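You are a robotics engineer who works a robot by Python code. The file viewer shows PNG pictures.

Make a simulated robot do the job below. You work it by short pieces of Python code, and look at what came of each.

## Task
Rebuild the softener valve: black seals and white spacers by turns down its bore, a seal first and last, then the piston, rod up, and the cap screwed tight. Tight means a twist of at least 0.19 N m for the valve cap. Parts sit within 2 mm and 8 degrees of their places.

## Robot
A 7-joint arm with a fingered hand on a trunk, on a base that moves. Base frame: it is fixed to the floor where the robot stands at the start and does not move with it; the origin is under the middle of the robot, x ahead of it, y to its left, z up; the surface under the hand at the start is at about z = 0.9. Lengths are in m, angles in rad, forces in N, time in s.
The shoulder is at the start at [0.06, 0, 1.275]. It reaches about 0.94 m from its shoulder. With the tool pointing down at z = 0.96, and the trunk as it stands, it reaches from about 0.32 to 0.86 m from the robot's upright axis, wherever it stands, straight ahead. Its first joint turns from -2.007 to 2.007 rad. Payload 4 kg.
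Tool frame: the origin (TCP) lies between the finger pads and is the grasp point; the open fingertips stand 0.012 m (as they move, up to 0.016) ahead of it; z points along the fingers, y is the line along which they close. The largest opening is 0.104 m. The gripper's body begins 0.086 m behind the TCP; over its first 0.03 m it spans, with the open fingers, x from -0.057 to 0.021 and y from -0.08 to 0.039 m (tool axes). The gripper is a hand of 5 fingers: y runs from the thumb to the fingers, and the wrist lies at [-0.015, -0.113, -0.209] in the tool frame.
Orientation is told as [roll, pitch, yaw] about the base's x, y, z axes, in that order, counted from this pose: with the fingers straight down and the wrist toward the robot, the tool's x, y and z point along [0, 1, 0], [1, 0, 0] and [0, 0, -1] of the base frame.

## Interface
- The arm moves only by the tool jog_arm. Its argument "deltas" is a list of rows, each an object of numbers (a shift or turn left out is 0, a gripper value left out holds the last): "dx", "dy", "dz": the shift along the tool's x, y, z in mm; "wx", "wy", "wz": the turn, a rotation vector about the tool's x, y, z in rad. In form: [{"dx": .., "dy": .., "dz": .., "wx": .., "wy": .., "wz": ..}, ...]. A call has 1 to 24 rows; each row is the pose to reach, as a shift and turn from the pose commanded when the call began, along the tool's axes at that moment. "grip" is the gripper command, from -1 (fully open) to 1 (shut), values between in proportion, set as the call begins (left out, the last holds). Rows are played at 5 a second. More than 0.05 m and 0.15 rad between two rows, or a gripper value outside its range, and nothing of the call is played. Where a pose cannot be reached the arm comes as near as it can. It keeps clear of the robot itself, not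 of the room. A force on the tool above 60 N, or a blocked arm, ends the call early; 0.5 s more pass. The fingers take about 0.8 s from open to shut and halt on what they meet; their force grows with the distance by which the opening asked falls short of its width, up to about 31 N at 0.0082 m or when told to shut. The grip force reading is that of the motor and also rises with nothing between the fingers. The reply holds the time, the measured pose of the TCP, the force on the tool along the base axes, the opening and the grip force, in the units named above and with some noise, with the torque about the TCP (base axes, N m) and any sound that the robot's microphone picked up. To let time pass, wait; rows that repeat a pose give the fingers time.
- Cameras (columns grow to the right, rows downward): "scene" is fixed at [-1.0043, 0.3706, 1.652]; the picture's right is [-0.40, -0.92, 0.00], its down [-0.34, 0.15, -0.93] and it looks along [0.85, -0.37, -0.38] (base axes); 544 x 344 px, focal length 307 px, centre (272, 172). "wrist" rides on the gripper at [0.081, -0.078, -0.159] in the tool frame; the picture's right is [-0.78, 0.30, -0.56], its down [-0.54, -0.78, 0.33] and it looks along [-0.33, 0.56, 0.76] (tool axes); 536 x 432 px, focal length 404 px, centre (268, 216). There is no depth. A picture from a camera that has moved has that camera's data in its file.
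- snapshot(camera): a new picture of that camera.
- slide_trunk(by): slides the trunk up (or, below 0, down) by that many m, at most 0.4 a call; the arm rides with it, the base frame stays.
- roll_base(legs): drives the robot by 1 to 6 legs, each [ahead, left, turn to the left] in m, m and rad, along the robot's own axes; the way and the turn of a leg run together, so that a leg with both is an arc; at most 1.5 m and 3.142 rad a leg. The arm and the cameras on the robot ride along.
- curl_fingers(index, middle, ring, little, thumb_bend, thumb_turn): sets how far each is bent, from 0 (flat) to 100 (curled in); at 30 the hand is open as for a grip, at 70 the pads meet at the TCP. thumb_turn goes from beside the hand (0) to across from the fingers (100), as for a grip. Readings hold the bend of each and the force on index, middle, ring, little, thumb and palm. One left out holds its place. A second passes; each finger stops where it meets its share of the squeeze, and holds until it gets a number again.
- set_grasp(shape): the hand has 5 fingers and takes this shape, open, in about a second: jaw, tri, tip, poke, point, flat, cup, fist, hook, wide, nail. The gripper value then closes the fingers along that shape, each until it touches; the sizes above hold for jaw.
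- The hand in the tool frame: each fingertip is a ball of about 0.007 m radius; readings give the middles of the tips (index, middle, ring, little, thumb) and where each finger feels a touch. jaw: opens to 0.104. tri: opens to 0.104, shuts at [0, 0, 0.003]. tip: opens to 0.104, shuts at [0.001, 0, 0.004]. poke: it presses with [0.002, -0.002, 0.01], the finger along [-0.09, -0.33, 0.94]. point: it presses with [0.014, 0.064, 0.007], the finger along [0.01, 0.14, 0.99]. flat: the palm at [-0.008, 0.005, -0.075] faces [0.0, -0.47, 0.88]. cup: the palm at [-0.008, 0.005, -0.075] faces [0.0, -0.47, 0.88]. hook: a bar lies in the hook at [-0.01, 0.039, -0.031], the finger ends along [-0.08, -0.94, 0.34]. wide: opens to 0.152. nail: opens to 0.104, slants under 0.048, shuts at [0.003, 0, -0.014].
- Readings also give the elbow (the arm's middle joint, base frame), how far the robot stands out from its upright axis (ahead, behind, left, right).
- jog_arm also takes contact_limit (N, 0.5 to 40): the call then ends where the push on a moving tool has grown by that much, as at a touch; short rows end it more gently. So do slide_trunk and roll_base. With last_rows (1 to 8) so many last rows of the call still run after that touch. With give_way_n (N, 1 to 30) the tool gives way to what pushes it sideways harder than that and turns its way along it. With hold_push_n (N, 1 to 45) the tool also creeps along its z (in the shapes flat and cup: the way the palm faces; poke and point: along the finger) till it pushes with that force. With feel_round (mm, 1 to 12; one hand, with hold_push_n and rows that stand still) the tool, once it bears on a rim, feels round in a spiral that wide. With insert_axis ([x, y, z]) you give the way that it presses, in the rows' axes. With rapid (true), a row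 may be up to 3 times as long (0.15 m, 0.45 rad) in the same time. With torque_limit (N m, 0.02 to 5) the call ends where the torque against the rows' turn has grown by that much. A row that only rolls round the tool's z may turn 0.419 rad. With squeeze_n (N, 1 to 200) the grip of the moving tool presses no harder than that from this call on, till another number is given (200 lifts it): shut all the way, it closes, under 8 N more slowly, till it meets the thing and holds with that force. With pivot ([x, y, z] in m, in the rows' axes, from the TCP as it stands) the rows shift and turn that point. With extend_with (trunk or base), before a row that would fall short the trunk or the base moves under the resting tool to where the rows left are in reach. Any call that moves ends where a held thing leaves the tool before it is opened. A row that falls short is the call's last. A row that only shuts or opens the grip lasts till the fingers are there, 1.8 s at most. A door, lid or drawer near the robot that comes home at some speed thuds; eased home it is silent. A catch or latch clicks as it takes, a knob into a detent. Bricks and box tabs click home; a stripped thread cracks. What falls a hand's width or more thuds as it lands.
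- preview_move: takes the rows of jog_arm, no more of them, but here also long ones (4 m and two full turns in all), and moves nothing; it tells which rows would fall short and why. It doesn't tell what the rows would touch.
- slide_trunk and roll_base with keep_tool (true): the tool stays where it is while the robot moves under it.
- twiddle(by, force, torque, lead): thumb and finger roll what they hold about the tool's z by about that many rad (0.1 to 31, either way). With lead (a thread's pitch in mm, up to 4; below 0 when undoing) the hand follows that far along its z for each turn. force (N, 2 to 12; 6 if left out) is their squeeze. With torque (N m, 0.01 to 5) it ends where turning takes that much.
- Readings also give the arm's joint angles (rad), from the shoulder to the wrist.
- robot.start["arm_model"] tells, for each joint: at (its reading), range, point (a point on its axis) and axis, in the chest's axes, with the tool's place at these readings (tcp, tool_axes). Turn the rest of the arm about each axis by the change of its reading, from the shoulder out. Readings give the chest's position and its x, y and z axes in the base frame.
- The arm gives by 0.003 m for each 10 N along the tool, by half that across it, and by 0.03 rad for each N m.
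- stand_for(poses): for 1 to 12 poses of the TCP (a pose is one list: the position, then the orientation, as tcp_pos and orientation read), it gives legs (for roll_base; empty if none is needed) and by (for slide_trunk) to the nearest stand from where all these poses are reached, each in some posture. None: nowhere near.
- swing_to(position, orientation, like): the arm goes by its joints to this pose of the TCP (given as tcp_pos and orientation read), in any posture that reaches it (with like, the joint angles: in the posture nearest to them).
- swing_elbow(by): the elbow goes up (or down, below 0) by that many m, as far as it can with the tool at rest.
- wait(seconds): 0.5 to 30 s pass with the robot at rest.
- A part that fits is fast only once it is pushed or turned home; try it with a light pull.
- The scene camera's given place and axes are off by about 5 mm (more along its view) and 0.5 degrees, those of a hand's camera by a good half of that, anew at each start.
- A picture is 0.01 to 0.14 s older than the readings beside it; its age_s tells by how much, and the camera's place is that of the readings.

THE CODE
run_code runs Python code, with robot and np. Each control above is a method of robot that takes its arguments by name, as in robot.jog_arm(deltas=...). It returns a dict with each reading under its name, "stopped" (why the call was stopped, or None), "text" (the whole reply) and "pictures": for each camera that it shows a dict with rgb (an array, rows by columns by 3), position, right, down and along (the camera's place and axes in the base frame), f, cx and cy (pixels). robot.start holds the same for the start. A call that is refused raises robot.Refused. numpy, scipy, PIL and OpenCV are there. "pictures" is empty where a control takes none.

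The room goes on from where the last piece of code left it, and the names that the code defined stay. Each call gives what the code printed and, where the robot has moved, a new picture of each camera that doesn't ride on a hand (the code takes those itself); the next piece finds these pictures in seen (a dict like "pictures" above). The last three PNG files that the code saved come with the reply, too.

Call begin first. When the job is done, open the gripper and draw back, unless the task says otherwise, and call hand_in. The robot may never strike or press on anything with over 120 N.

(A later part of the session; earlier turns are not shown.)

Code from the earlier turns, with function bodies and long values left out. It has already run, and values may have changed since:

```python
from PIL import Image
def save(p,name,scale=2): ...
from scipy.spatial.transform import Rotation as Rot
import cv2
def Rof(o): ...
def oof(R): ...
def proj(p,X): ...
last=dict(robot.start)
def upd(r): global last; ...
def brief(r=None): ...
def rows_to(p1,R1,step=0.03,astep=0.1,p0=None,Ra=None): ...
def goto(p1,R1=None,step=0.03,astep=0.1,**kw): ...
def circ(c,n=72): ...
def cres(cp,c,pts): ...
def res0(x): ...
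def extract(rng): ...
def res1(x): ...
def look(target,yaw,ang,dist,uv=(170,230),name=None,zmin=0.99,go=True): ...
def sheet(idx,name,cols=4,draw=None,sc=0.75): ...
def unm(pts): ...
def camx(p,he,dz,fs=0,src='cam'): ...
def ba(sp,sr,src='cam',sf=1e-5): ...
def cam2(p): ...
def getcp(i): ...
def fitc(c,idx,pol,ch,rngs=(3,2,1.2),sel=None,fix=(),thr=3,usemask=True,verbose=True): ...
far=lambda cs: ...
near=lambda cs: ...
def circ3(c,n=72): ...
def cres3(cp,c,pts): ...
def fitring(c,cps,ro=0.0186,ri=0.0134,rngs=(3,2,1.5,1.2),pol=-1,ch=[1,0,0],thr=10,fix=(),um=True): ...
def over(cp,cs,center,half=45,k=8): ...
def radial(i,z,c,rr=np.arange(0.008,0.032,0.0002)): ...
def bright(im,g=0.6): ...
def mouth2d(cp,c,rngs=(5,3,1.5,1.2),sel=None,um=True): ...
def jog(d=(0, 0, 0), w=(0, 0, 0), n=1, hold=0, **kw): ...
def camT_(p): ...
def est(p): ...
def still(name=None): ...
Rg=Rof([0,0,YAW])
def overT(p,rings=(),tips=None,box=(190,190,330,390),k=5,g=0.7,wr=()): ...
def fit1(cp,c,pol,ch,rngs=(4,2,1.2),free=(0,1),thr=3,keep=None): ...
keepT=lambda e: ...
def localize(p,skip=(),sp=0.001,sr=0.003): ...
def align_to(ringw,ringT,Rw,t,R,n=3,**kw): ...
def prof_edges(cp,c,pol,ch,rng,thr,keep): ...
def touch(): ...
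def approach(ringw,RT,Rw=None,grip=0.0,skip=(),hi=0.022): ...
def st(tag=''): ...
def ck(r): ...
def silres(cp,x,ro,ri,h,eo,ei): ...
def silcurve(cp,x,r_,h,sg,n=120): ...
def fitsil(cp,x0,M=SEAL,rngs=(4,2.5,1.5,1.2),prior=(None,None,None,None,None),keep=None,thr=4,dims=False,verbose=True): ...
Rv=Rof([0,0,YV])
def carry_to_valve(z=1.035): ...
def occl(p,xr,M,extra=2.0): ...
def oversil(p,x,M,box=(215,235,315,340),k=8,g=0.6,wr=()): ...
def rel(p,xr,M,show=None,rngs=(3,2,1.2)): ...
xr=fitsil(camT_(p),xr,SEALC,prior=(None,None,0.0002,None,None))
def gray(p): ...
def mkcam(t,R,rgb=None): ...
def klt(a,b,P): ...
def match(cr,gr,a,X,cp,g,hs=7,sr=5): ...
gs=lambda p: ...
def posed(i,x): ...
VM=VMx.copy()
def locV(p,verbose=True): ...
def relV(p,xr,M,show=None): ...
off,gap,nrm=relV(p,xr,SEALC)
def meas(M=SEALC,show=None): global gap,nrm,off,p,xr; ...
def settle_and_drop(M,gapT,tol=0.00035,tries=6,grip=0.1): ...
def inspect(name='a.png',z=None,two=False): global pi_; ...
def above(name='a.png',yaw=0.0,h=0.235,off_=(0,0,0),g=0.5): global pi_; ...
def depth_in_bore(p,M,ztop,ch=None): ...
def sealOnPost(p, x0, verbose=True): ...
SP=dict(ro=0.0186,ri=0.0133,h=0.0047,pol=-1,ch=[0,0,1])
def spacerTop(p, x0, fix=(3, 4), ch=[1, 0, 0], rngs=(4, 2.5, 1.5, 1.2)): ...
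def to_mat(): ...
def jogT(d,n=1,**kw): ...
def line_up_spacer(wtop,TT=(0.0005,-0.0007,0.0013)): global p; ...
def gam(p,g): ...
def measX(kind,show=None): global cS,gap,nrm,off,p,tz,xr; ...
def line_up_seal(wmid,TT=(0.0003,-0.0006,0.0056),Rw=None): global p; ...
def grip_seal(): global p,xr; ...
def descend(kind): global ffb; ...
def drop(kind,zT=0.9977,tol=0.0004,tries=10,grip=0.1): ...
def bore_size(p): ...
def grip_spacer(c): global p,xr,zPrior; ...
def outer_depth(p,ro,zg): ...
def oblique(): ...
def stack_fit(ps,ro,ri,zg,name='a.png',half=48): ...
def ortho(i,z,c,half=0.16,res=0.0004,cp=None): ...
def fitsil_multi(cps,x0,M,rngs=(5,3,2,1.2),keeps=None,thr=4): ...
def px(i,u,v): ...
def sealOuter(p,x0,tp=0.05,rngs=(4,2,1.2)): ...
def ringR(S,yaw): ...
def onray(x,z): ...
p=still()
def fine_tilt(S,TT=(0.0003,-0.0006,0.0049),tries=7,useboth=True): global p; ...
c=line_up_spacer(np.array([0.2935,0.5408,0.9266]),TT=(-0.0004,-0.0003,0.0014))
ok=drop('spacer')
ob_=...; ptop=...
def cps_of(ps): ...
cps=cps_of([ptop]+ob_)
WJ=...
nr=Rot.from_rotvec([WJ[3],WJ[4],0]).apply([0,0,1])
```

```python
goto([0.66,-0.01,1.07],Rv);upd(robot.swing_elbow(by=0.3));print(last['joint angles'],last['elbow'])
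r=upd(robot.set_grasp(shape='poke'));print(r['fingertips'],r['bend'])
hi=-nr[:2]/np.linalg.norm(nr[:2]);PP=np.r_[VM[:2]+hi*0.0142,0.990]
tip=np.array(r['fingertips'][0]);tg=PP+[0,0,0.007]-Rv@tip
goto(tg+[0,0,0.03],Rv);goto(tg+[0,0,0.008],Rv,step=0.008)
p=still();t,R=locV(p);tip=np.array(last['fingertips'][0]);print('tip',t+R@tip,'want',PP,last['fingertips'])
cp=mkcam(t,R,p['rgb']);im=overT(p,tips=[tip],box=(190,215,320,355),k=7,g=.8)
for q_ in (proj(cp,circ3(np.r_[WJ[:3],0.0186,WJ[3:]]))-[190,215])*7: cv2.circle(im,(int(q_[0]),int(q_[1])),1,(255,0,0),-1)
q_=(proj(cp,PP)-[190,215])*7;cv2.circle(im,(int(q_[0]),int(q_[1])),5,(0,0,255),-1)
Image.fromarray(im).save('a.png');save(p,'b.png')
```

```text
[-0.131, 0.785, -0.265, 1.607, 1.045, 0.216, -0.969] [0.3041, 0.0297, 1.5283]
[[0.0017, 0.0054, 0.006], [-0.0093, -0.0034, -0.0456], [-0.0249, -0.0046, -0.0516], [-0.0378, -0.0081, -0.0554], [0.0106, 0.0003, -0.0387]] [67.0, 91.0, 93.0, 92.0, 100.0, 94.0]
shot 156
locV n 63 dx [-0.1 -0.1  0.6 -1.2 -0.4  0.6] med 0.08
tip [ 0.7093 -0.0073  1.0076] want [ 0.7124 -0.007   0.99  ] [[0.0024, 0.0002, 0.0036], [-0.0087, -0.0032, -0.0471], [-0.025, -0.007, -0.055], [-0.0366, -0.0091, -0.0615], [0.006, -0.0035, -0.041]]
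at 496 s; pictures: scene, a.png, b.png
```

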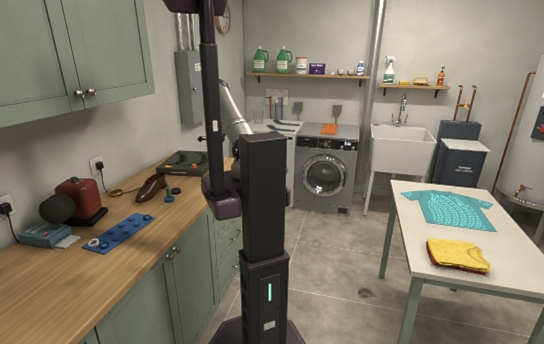

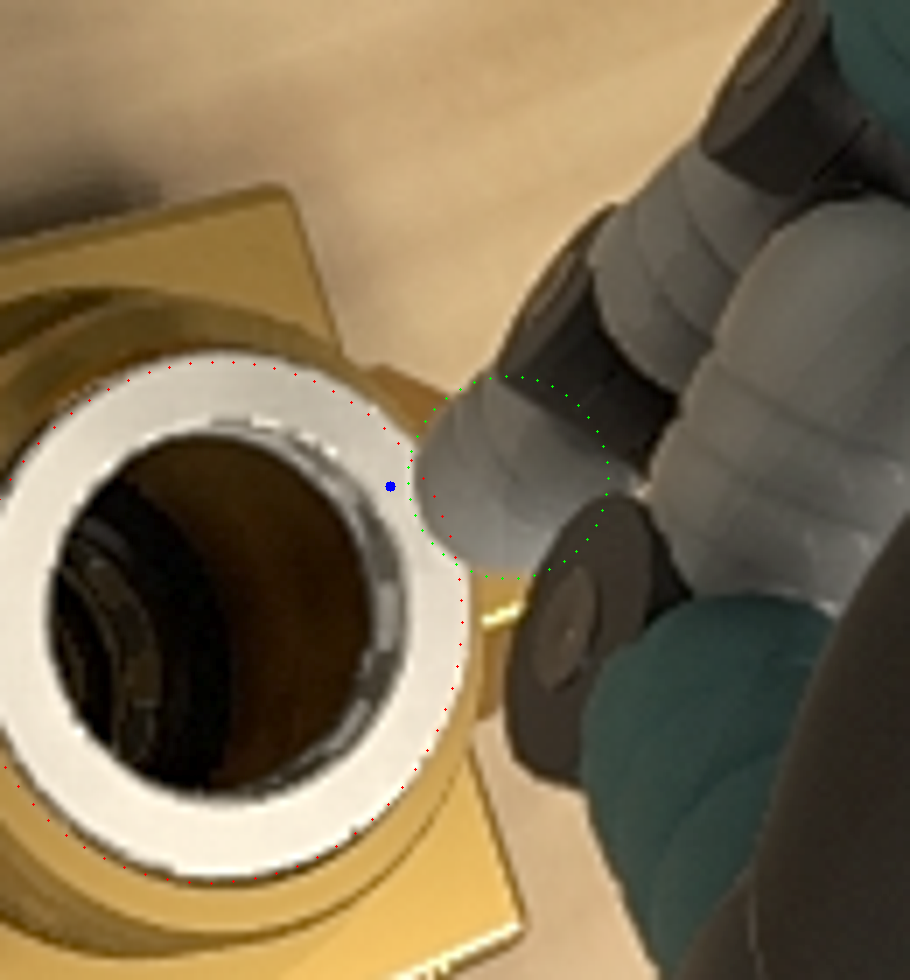

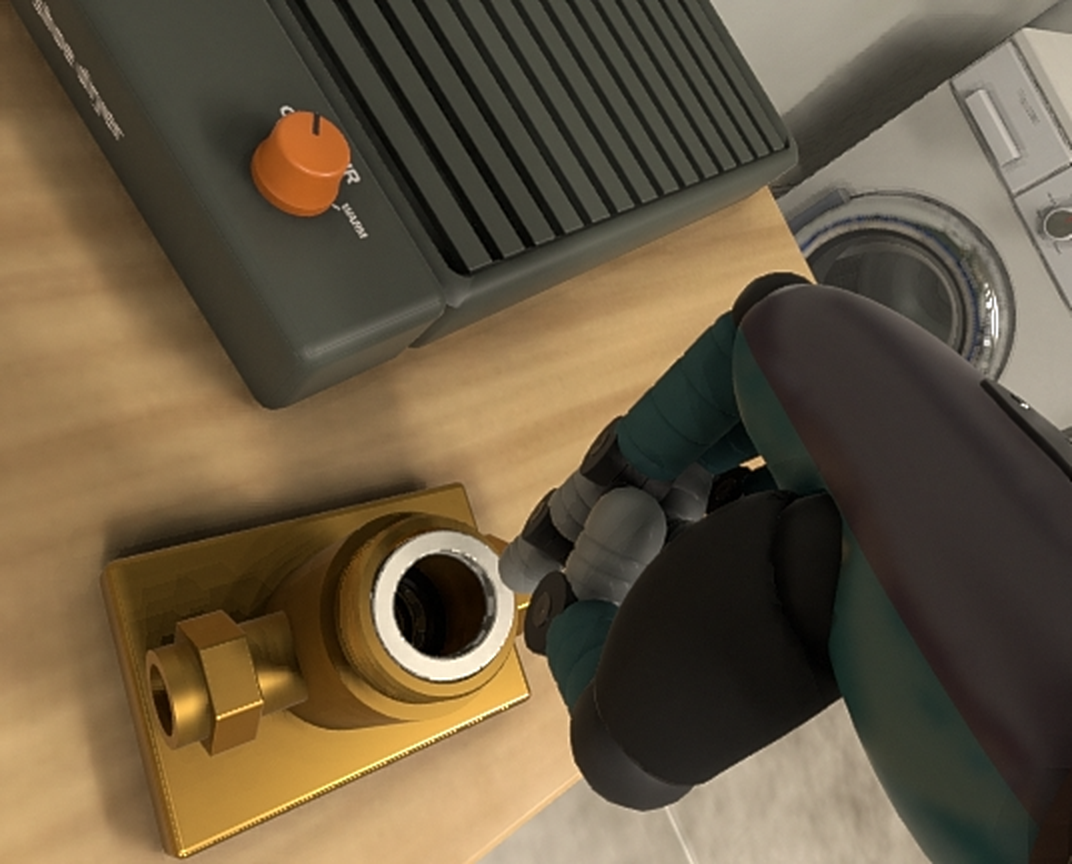

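```python
WJ=fitring(WJ,[cp,cps[0],cps[2]],rngs=(3,2,1.2),ch=[0,0,1],um=False)
nr=Rot.from_rotvec([WJ[3],WJ[4],0]).apply([0,0,1]);hi=-nr[:2]/np.linalg.norm(nr[:2]);print(nr)
PP=np.r_[VM[:2]+hi*0.014,0.990];tip=np.array([0.002,0.0003,0.0035])
d=PP+[0,0,0.007+0.003]-(t+R@tip);ck(jog(d,n=3,contact_limit=4))
p=still();t,R=locV(p);print('tip',t+R@tip)
d=np.r_[PP[:2],0.984+0.007]-(t+R@tip);r=jog(d,n=9,contact_limit=5);brief();print(touch())
p=still();t,R=locV(p);print('tip',t+R@tip);st()
Image.fromarray(overT(p,tips=[tip],box=(180,215,320,355),k=6,g=.8)).save('a.png')
```

```text
[ 0.6986  0.      0.9866 -0.1279 -0.2559] 0.21 189
[-0.2524  0.1262  0.9594]
shot 157
locV n 65 dx [-0.3 -0.1 -0.1 -1.6 -0.4 -0.2] med 0.09
tip [ 0.712  -0.0063  1.0005]
STOPPED stopped in row 6: the force on the tool changed by as much as was asked; the commanded pose now lies on the row's line, as far along as the tool got
t 499.6 pos [0.7126, -0.008, 1.001] ori [0.0, -0.002, 0.004] F [0.0, 1.0, 0.6] M [0.01, 0.03, -0.01] w 0.0 gf 0.0 ff [0.2, 0.0, 0.0, 0.1, 0.0, 0.0] stop stopped in row 6: the force on the tool changed by as much as was asked; the commanded pose now lies on the row's line, as far along as the tool got
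None
shot 158
locV n 64 dx [ 0.   0.9 -0.3 -1.1 -0.8 -0. ] med 0.1
tip [ 0.712  -0.0066  0.9985]
 500.1 z 1.0024 w 0.0 ff [0.3, 0.0, 0.1] mF  [-0.22, -0.39, 0.46] touch None tips [[0.002, 0.0006, 0.0036], [-0.0087, -0.0032, -0.0471], [0.006, -0.0035, -0.041]]
at 500 s; pictures: scene, a.png
```

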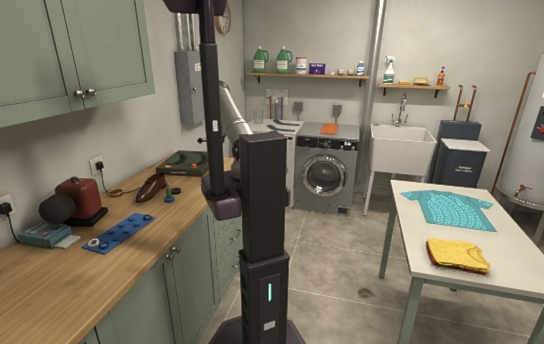

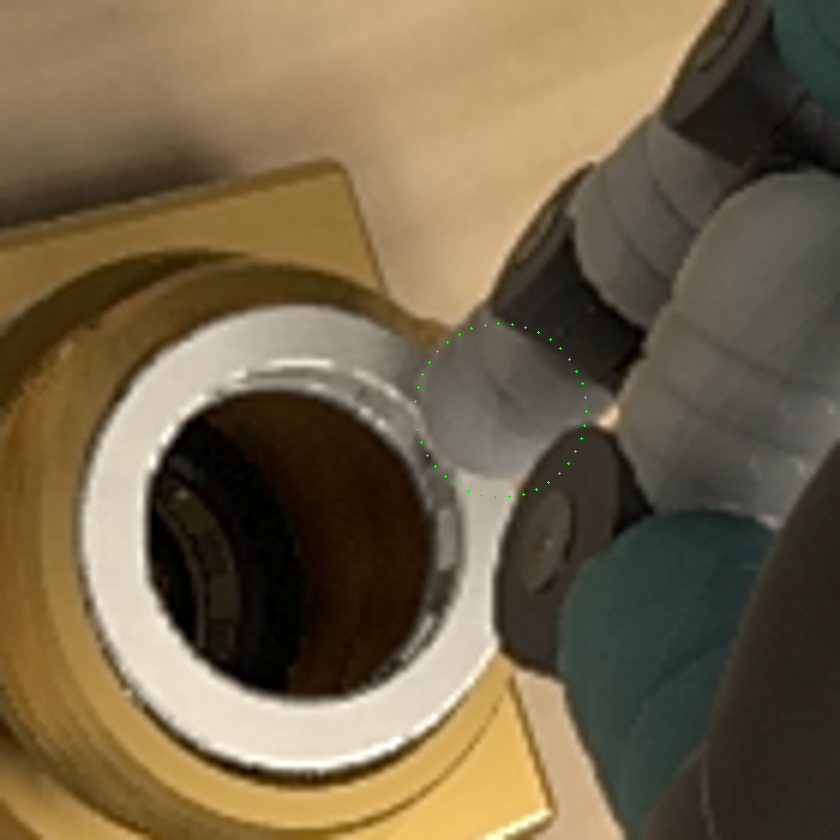

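```python
for k in range(4):
    r=jog([0,0,-0.0012],n=2,hold=2,contact_limit=12);st();mf=float(last['text'].split('mean force: [')[1].split(']')[0].split(',')[2]) if 'mean force' in last['text'] else last['wrist_force'][2]
    if r['stopped'] or mf>11 or (k>0 and mf<1.5):break
p=still();t,R=locV(p);print('tip',t+R@np.array(last['fingertips'][0]));st()
Image.fromarray(overT(p,tips=[last['fingertips'][0]],box=(180,215,320,355),k=6,g=.8)).save('a.png')
```

```text
501.0 z 1.002 w 0.0 ff [1.6, 0.0, 0.0] mF  [0.39, -0.27, 1.1] touch  [[0.0044, 0.0041, 0.0112], -, -, -, -] tips [[0.0023, 0.0004, 0.0027], [-0.0087, -0.0032, -0.0471], [0.006, -0.0035, -0.041]]
 502.0 z 0.9985 w 0.0 ff [0.0, 0.0, 0.0] mF  [0.4, -0.09, 1.09] touch None tips [[0.0023, 0.0004, 0.0027], [-0.0087, -0.0032, -0.0471], [0.006, -0.0035, -0.041]]
shot 159
locV n 65 dx [ 0.  -0.4 -0.4 -1.6 -0.4  0. ] med 0.06
tip [ 0.7114 -0.0058  0.996 ]
 502.6 z 0.9997 w 0.0 ff [0.0, 0.0, 0.0] mF  [-0.29, -0.11, -0.12] touch None tips [[0.0023, 0.0004, 0.0027], [-0.0087, -0.0032, -0.0471], [0.006, -0.0035, -0.041]]
at 503 s; pictures: scene, a.png
```

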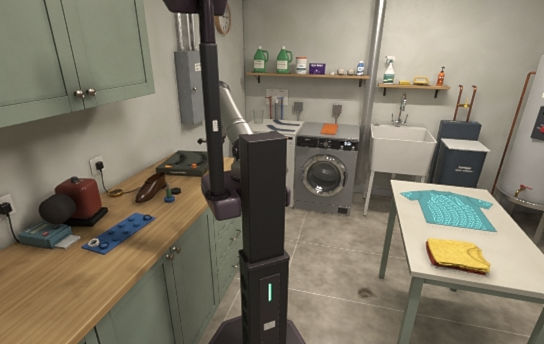

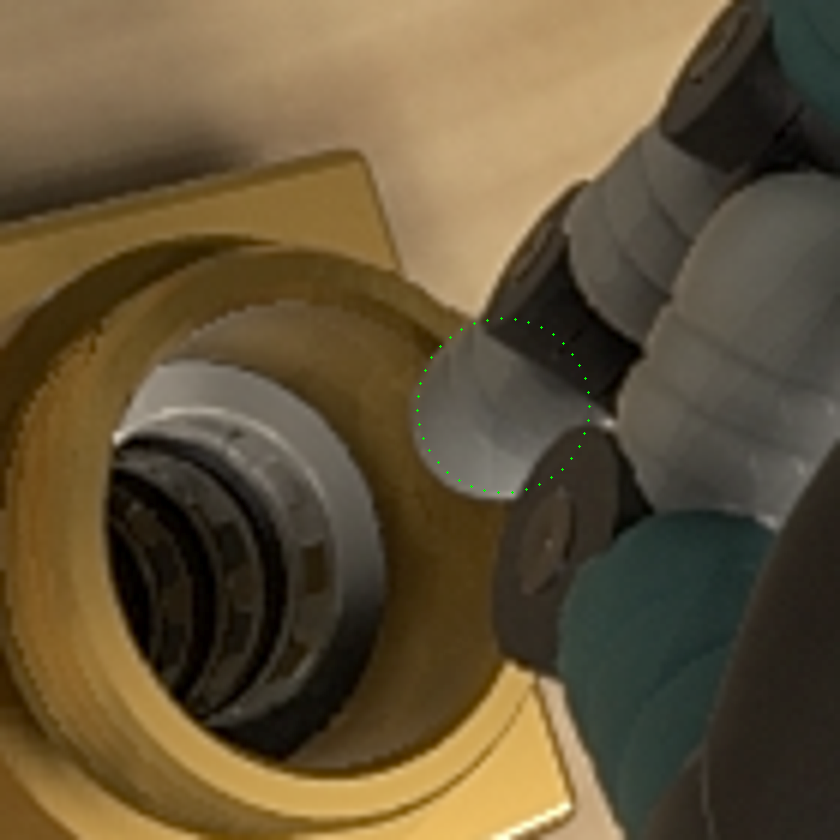

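```python
jog([0,0,0.06],n=4);upd(robot.set_grasp(shape='tri'));jog(grip=0.1)
above('c.png',g=0.7);outer_depth(pi_,0.0186,0.960);ptop=pi_
ob_=oblique();stack_fit([ptop]+ob_,0.0186,0.0133,0.9605)
```

```text
t 508.7 pos [0.7329, -0.0544, 1.0361] ori [0.154, 0.254, 0.017] F [0.7, 0.3, -0.7] M [0.0, -0.02, -0.02] w 0.0466 gf 0.0 ff [0.0, 0.0, 0.0, 0.0, 0.0, 0.1] stop None
shot 160
top ring: depth mm 21.4 xy [0.1 0.2] 71 0.12
t 511.2 pos [0.7209, -0.0455, 1.0647] ori [-0.002, 0.002, 0.545] F [0.0, 0.0, -0.1] M [-0.01, 0.01, -0.01] w 0.0466 gf 0.1 ff [0.0, 0.0, 0.0, 0.0, 0.0, 0.0] stop None
shot 161
t 515.0 pos [0.6627, -0.03, 1.063] ori [0.004, 0.008, -0.701] F [0.9, -0.4, 0.5] M [-0.02, -0.01, 0.01] w 0.0466 gf 0.0 ff [0.0, 0.0, 0.1, 0.1, 0.0, 0.1] stop None
shot 162
top face depth mm 22.3 xy [0.2 0.2] tilt [-1.8  1. ] [71, 54, 51] 0.11
at 515 s; pictures: scene, c.png, a.png
```

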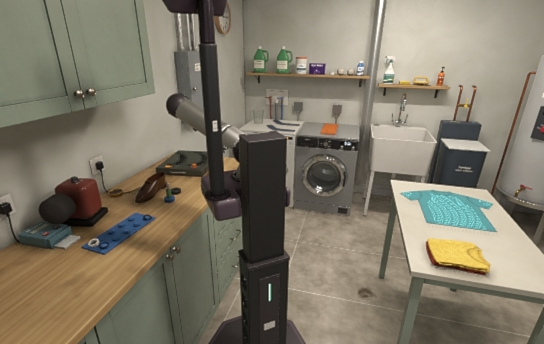

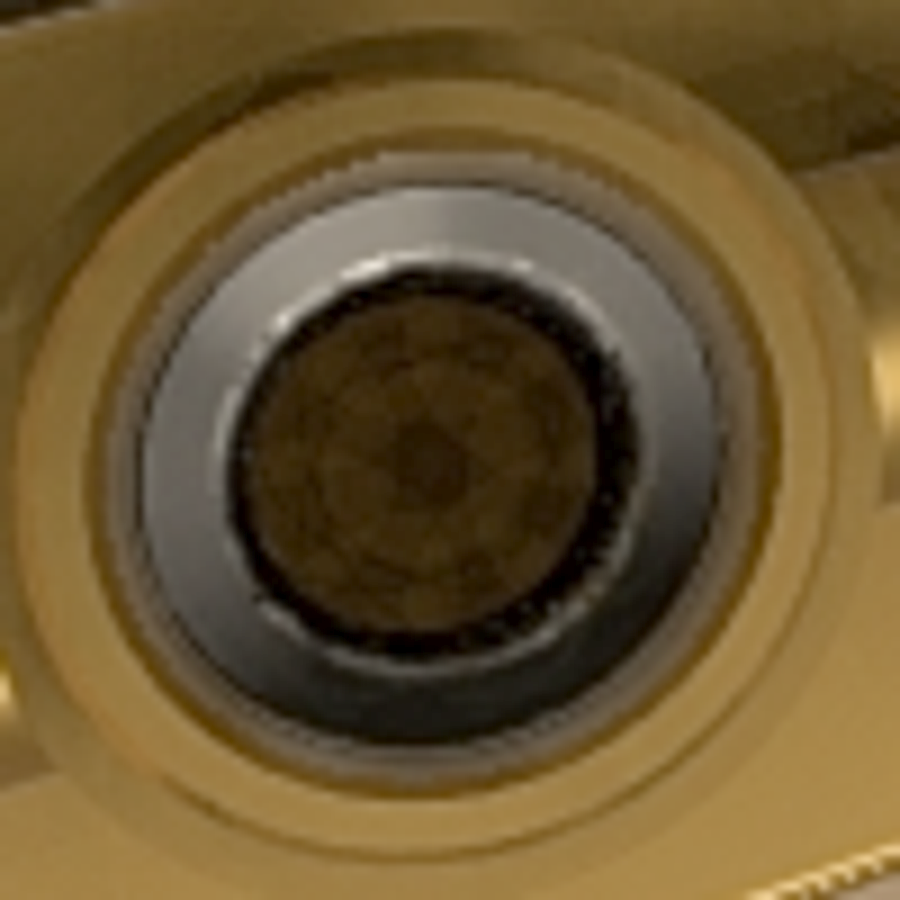

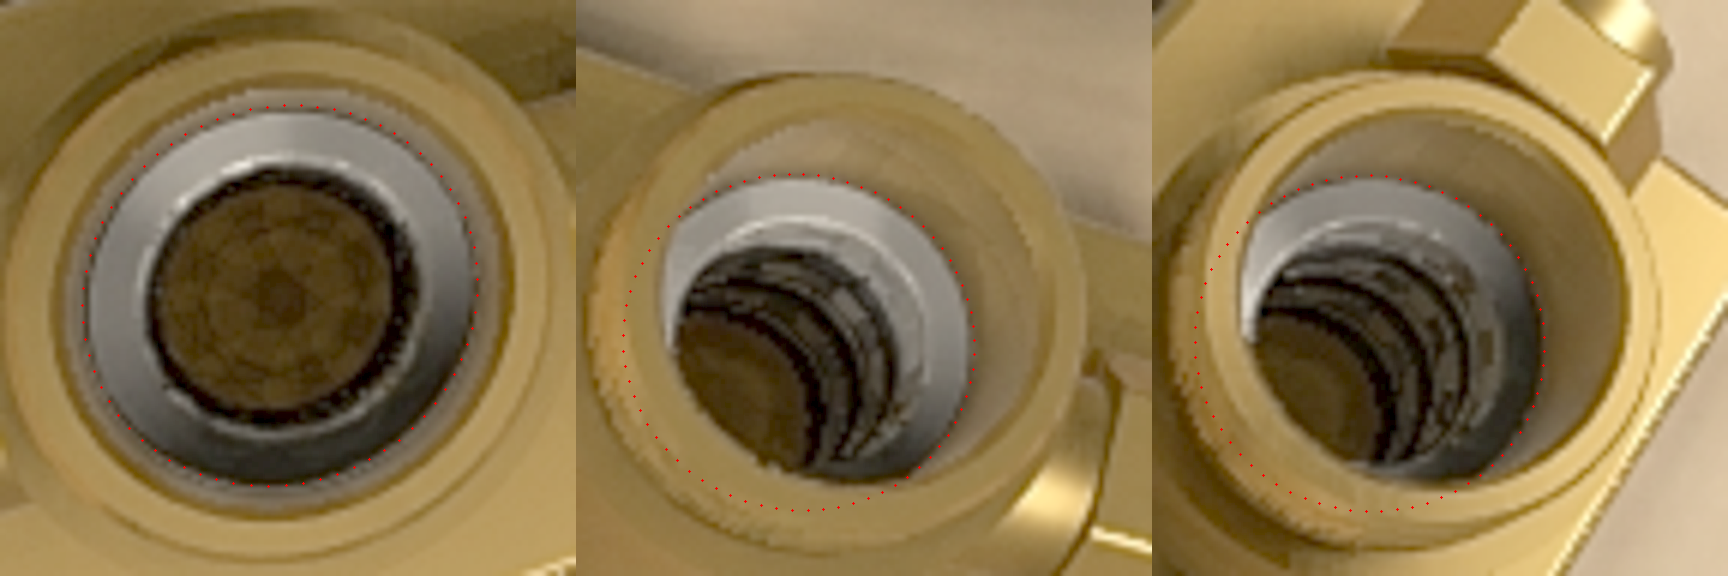

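```python
def line_up_seal(wmid,TT=(0.0003,-0.0006,0.0056),Rw=None,g=0.0):
    global p
    Rw=Rg if Rw is None else Rw
    TT=np.array(TT);tg=np.array(wmid)-Rw@TT
    goto(tg+[0,0,0.06],Rw,grip=g);goto(tg+[0,0,0.02],Rw,step=0.015)
    p=still('b.png');t,R=est(p);pr=R.T@(wmid-t);pg,x=sealOnPost(p,pr);print('pred',(pr*1000).round(1),oof(R),last['joint angles'])
    z=(pr[2]+pg[2]+0.0018-0.0004)/2;d=onray(x[:3],z)-TT;d[2]=z+0.0004-TT[2]-0.0005
    ck(jog(R@d,Rot.from_matrix(Rw@R.T).as_rotvec(),n=5,contact_limit=4))
    for k in range(8):
        p=still();t,R=est(p);pr=R.T@(wmid-t);pg,x=sealOnPost(p,TT);print('pred',(pr*1000).round(1),oof(R));st()
        z=0.65*(pg[2]+0.0018)+0.2*(pr[2]+.0004)+0.15*(x[2]+.0009);d=onray(x[:3],z-0.0005)-TT;d[2]=z-TT[2];print('err',(d*1000).round(2))
        if np.abs(d[:2]).max()<0.0007 and abs(d[2])<0.0004:return True
        ck(jogT(d*0.75,contact_limit=4))
    return False
goto([0.60,0.05,1.08],Rof([0,0,0.2]));upd(robot.swing_elbow(by=0.3))
to_mat();goto([0.24,0.50,1.02],Rof([0,0,1.4]))
if line_up_seal(np.array([0.1892,0.5624,0.918]),Rw=Rof([0,0,1.8]),g=0.1): grip_seal()
```

```text
shot 163
peg-> [ 0.4  0.1 27.2] 0.12 seal [ 0.7 -0.1 25.6] 98 0.1
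pred [ 0.3 -1.  26.5] [0.0037 0.0002 1.8046] [-0.89, 1.115, 0.454, 1.55, 0.833, 0.061, -1.623]
shot 164
peg-> [-0.4 -1.2  6.3] 0.14 seal [ 0.1 -1.5  4.6] 87 0.1
pred [-0.  -1.7  4.7] [0.004  0.0013 1.8037]
 529.4 z 0.9219 w 0.0466 ff [0.0, 0.1, 0.1] mF  [-0.15, -0.05, 0.03] touch None tips [[0.0096, 0.0309, 0.0038], [-0.0087, 0.0295, 0.0036], [0.0001, -0.0304, 0.0026]]
err [-0.68 -0.47  0.34]
closed 531.0 z 0.9224 w 0.0306 ff [1.9, 1.9, 3.5] mF  [0.11, 0.0, 0.07] touch  [[0.0056, 0.0163, 0.0042], [-0.0064, 0.0154, 0.0036], -, -, [0.001, -0.0186, 0.0032]] tips [[0.0086, 0.0215, 0.0031], [-0.0089, 0.0216, 0.0037], [-0.0005, -0.0252, 0.0032]]
shot 165
lift 532.5 z 0.9313 w 0.0308 ff [1.8, 1.9, 3.5] mF None touch  [[0.0054, 0.0172, 0.0039], [-0.006, 0.0159, 0.0043], -, -, [0.0008, -0.0191, 0.0028]] tips [[0.0086, 0.0215, 0.0031], [-0.0089, 0.0216, 0.0037], [-0.0005, -0.0252, 0.0032]]
shot 166
shot 167
up 534.3 z 0.9549 w 0.0308 ff [1.9, 1.9, 3.5] mF  [0.13, 0.06, -0.11] touch  [[0.0064, 0.0169, 0.0039], [-0.0057, 0.0161, 0.0046], -, -, [0.0015, -0.0188, 0.003]] tips [[0.0086, 0.0215, 0.0031], [-0.0089, 0.0216, 0.0037], [-0.0005, -0.0252, 0.0032]]
ring [ 0.62 -0.37  3.73] tilt deg [ 0.  -0.8] n 89 118 med 0.12
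at 534 s; pictures: scene, b.png, a.png
```

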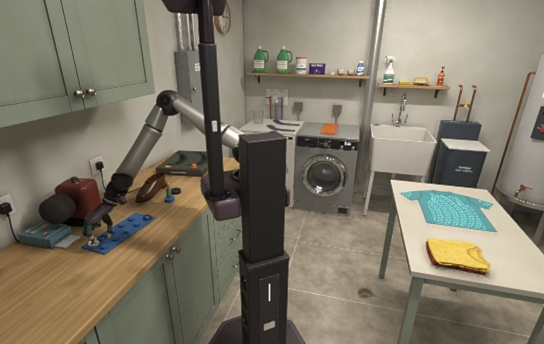

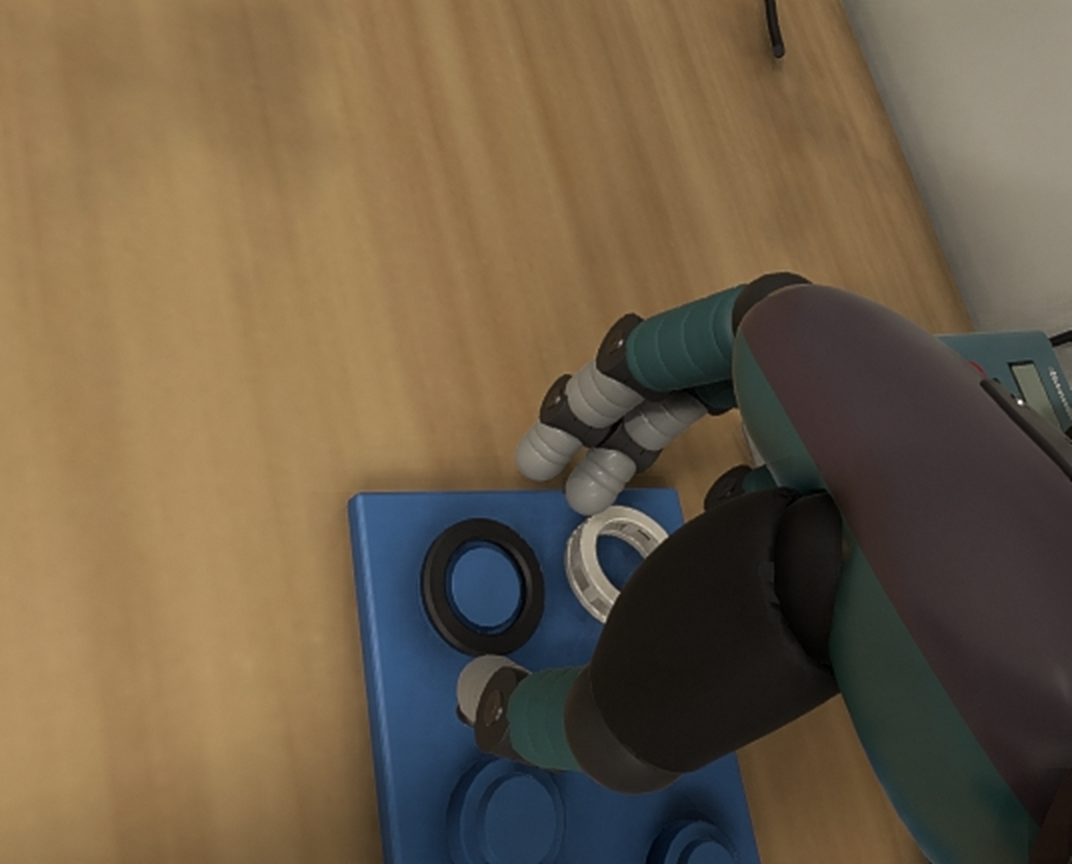

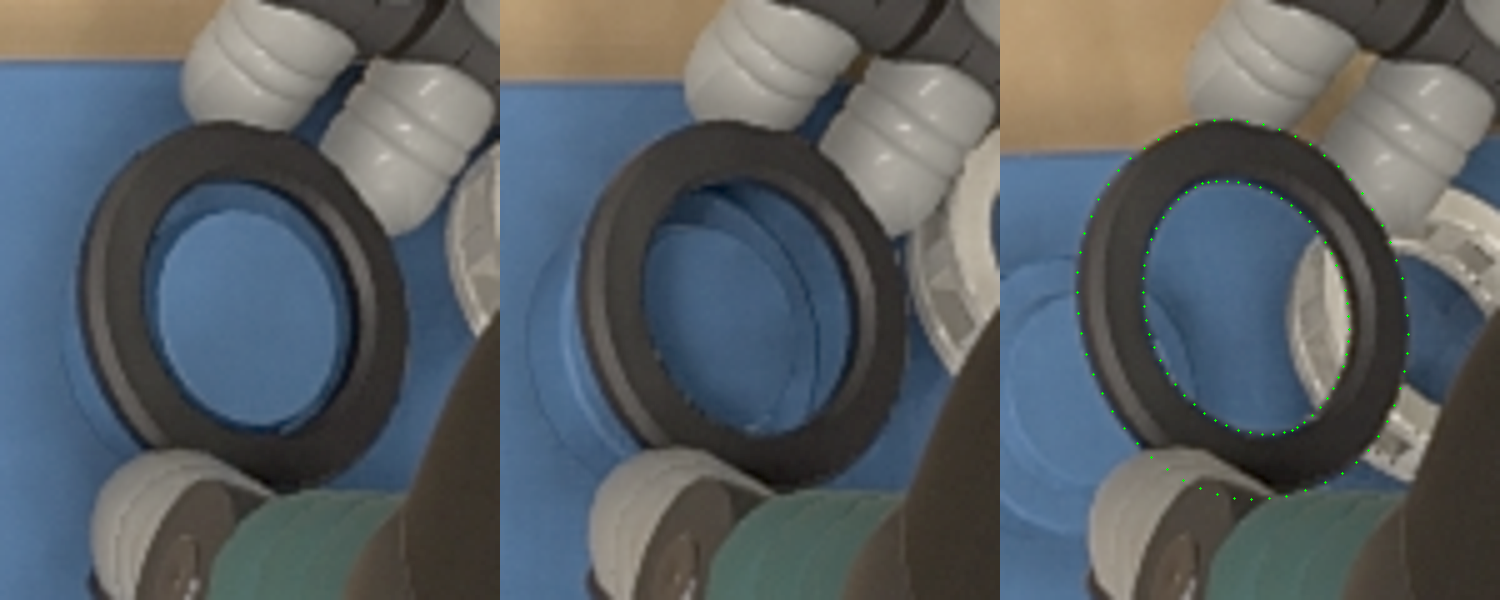

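```python
def descend(kind):
    global ffb
    measX(kind,'a.png')
    ck(jog(off+[0,0,1.008-tz],n=5));measX(kind)
    for k in range(2):
        if np.linalg.norm(nrm[:2])<0.025:break
        ck(jog(off,np.cross(nrm,[0,0,1])*0.9,n=2));measX(kind)
    ck(jog(off+[0,0,0.9995-tz],n=4));measX(kind,'b.png');st();ffb=np.array(last['finger forces'])
def drop(kind,zT=0.9977,tol=0.00035,tries=12,grip=0.1):
    for k in range(tries):
        ff=np.array(last['finger forces']);mf=float(last['text'].split('mean force: [')[1].split(']')[0].split(',')[2])
        free=(ff-ffb).max()<0.9 and mf<0.9 and tz>0.9968;tl=np.linalg.norm(nrm[:2])
        if np.linalg.norm(off)<tol and free and tz<zT+0.0008 and tl<0.04:
            r=jog(grip=grip,hold=2);print('RELEASED',[l for l in r['text'].split('\n') if 'sound' in l or 'heard' in l]);return True
        w=np.cross(nrm,[0,0,1])*0.6 if tl>=0.04 else np.zeros(3)
        ck(jog(off*0.7+[0,0,(zT-tz)*0.8+(0.0006 if tl>=0.04 else 0)],w,n=1));measX(kind,show='b.png');st()
    return False
ck(goto([0.19,0.56,0.985],step=0.012));ck(goto([0.28,0.44,1.0],Rof([0,0,1.1]),step=0.02,astep=0.07))
carry_to_valve();descend('seal');print(last['joint angles'],last['elbow'])
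ok=drop('seal')
if ok:
    above('c.png',g=0.6);outer_depth(pi_,0.0185,0.965)
```

```text
shot 168
ring [ 0.66 -0.52  3.75] tilt deg [-0.1  1.9] n 75 120 med 0.14 
locV n 66 dx [-0.5 -0.3  0.  -1.2 -0.2  0. ] med 0.06
tool [0.6986 0.0001 1.0379] OFFSET mm [ 1.82 -0.94] by edges [ 1.89 -0.99] 68 gap mm 49.78 tilt [-0.3 -1.7]
shot 169
ring [ 0.35 -0.19  4.47] tilt deg [0.2 1.7] n 54 106 med 0.11 
locV n 63 dx [-0.4 -0.6  0.3 -0.8 -1.6 -0.3] med 0.06
tool [ 0.7008 -0.0023  1.0071] OFFSET mm [-0.72  1.76] by edges [-0.74  1.79] 67 gap mm 18.26 tilt [ 0.  -1.6]
shot 170
ring [ 0.22 -0.04  4.72] tilt deg [0.  1.8] n 57 104 med 0.12 
locV n 66 dx [-0.6 -0.2 -0.3  0.3 -0.7  0.6] med 0.07
tool [ 0.7008 -0.0003  1.0067] OFFSET mm [-0.82  0.03] by edges [-0.87  0.09] 67 gap mm 17.61 tilt [-0.2 -0.3]
shot 171
ring [0.16 0.02 4.93] tilt deg [0.1 1.5] n 51 97 med 0.11 
locV n 63 dx [-0.5 -1.  -0.2 -0.  -0.9  1.1] med 0.08
tool [ 0.6995 -0.0009  0.9987] OFFSET mm [0.39 0.74] by edges [0.31 0.65] 19 gap mm 9.41 tilt [-0.2 -0.1]
 551.6 z 0.999 w 0.0291 ff [1.8, 1.6, 3.1] mF  [-0.07, -0.09, 0.33] touch  [[0.0066, 0.0168, 0.0035], [-0.0062, 0.016, 0.0033], -, -, [0.0004, -0.0179, 0.0034]] tips [[0.0086, 0.0215, 0.0031], [-0.0089, 0.0216, 0.0037], [-0.0003, -0.0249, 0.0032]]
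[-0.15, 1.007, -0.26, 1.433, 1.21, 0.159, -1.079] [0.354, 0.0469, 1.4668]
shot 172
ring [ 0.2  -0.02  4.91] tilt deg [0.3 1.8] n 51 102 med 0.16 
locV n 64 dx [ 0.9 -0.1  0.1  1.  -1.5  1.5] med 0.07
tool [ 0.6994 -0.0007  0.9979] OFFSET mm [0.5  0.41] by edges [0.6  0.56] 21 gap mm 8.63 tilt [ 0.  -0.3]
 552.5 z 0.9973 w 0.0291 ff [1.8, 1.7, 3.1] mF  [0.14, -0.31, 0.02] touch  [[0.0063, 0.0164, 0.0036], [-0.0061, 0.0167, 0.004], -, -, [0.0011, -0.0191, 0.0027]] tips [[0.0086, 0.0215, 0.0031], [-0.0089, 0.0216, 0.0037], [-0.0003, -0.0249, 0.0032]]
shot 173
ring [0.12 0.05 5.05] tilt deg [0.2 1.3] n 52 104 med 0.12 
locV n 64 dx [ 0.3 -0.1 -0.4  0.4 -1.2  0.6] med 0.07
tool [0.6998 0.0006 0.9982] OFFSET mm [ 0.11 -0.77] by edges [-0.32 -0.86] 20 gap mm 8.79 tilt [-0.1  0.2]
 553.4 z 0.998 w 0.0291 ff [1.9, 1.6, 3.1] mF  [0.12, -0.21, -0.18] touch  [[0.0067, 0.0174, 0.004], [-0.0054, 0.0165, 0.0042], -, -, [0.0003, -0.0182, 0.0027]] tips [[0.0086, 0.0215, 0.0031], [-0.0089, 0.0216, 0.0037], [-0.0003, -0.0249, 0.0032]]
shot 174
ring [ 0.2  -0.04  4.84] tilt deg [0.3 1.7] n 51 99 med 0.11 
locV n 65 dx [ 0.4 -0.8  0.5  0.6 -1.5  1.1] med 0.08
tool [ 0.7002 -0.0004  0.9974] OFFSET mm [-0.28  0.17] by edges [-0.61  0.08] 17 gap mm 8.22 tilt [-0.  -0.3]
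 554.4 z 0.9973 w 0.0291 ff [1.7, 1.7, 3.2] mF  [0.3, -0.03, -0.38] touch  [[0.0057, 0.0168, 0.0033], [-0.0055, 0.0172, 0.0043], -, -, [0.0003, -0.0194, 0.0028]] tips [[0.0086, 0.0215, 0.0031], [-0.0089, 0.0216, 0.0037], [-0.0003, -0.0249, 0.0032]]
RELEASED []
t 559.1 pos [0.734, -0.0556, 1.0357] ori [0.164, 0.261, 0.026] F [0.4, -0.6, -0.8] M [0.0, 0.01, -0.02] w 0.0456 gf 0.1 ff [0.0, 0.1, 0.0, 0.0, 0.1, 0.0] stop None
shot 175
top ring: depth mm 20.8 xy [0.2 0.3] 117 0.09
at 559 s; pictures: scene, a.png, b.png, c.png
```

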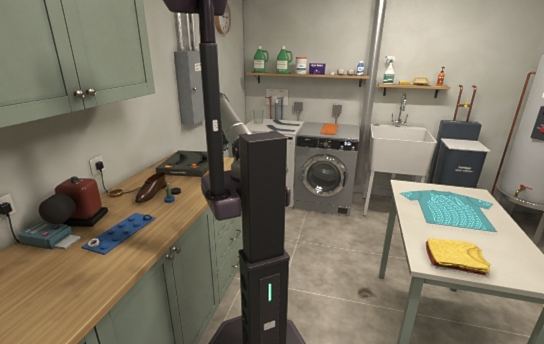

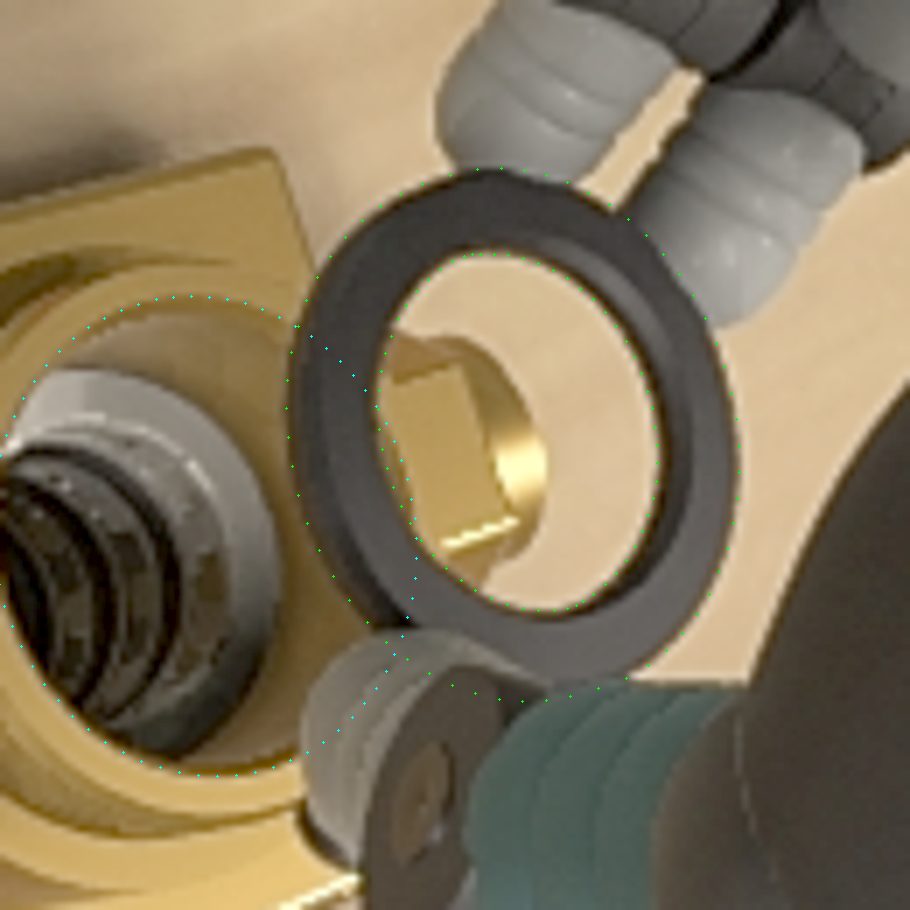

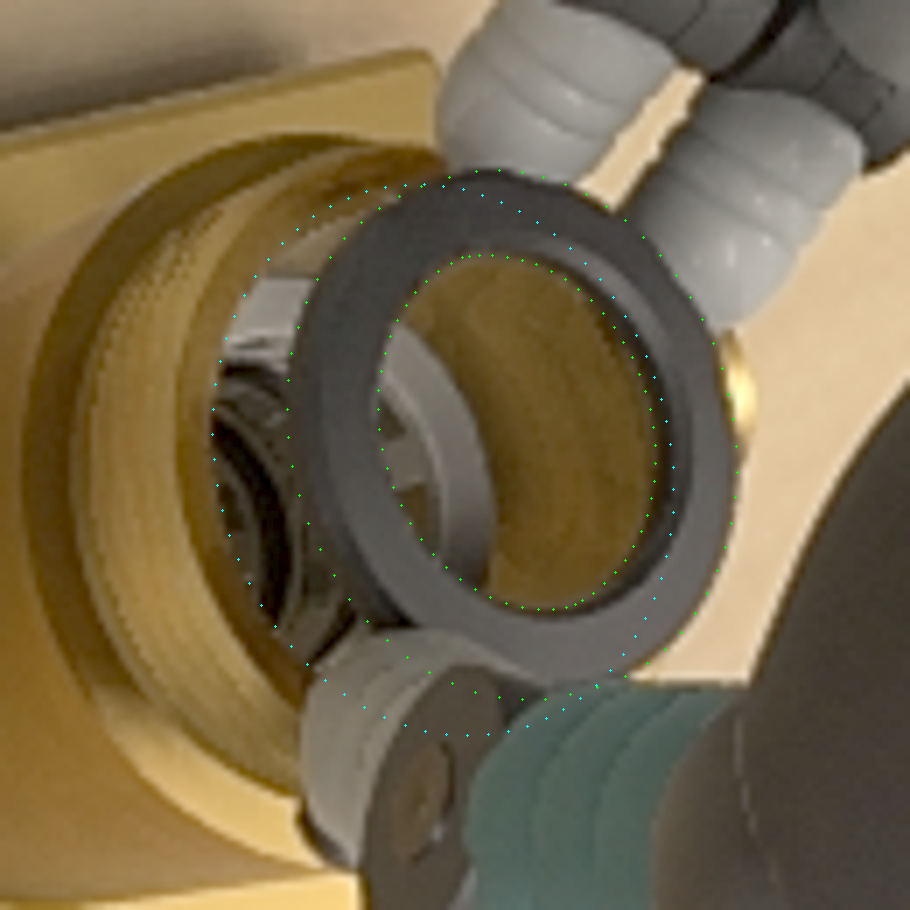

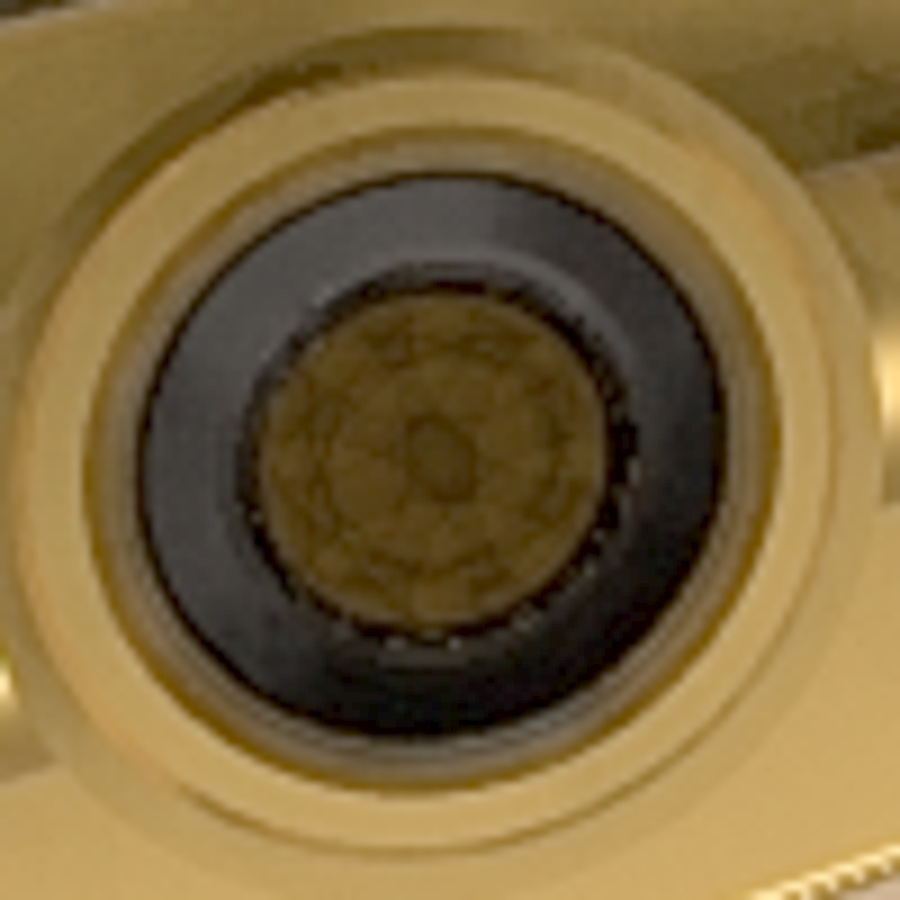

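```python
goto([0.60,0.05,1.08],Rof([0,0,0.2]));upd(robot.swing_elbow(by=0.3))
to_mat();goto([0.24,0.55,1.02],Rof([0,0,1.0]))
W4=np.array([0.2221,0.6012,0.9224,-0.145,-0.2])
Rw=ringR(np.r_[W4[:3],W4[3:]*0.9],1.06);TT=np.array([0.0003,-0.0003,0.0016]);tg=W4[:3]-Rw@TT;up=-Rw[:,2]
print(robot.preview_move(deltas=rows_to(tg,Rw))['text'])
goto(tg+up*0.05,Rw,grip=0.15);goto(tg+up*0.024,Rw,step=0.015)
p=still('b.png');t,R=est(p);pr=R.T@(W4[:3]-t);print(pr*1000,oof(R),oof(Rw),last['joint angles']);st()
c=spacerTop(p,np.r_[pr,0,0],fix=())
Image.fromarray(overT(p,[np.r_[c[:3],0.0186,c[3:]]],box=(195,225,305,355),k=7,g=.8)).save('a.png')
```

```text
every row is in reach
fingertips at the last pose, as now bent (base frame): [[0.23, 0.63, 0.917], [0.246, 0.623, 0.921], [0.231, 0.59, 0.984], [0.238, 0.585, 0.992], [0.207, 0.572, 0.922]]
shot 176
[ 0.2859 -0.9705 25.1798] [-0.2198  0.0238  1.0578] [-0.2209  0.0256  1.0572] [-1.62, 1.138, -0.305, 1.372, 2.339, -0.236, -1.972]
 570.8 z 0.9465 w 0.0423 ff [0.1, 0.0, 0.0] mF  [0.18, -0.25, 0.23] touch None tips [[0.0088, 0.0291, 0.0045], [-0.009, 0.0298, 0.004], [0.0001, -0.0299, 0.0026]]
spacer top [-0.31 -0.33 26.17] [-0.5 -2. ] [50, 40, 42] 0.12
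at 571 s; pictures: scene, b.png, a.png
```

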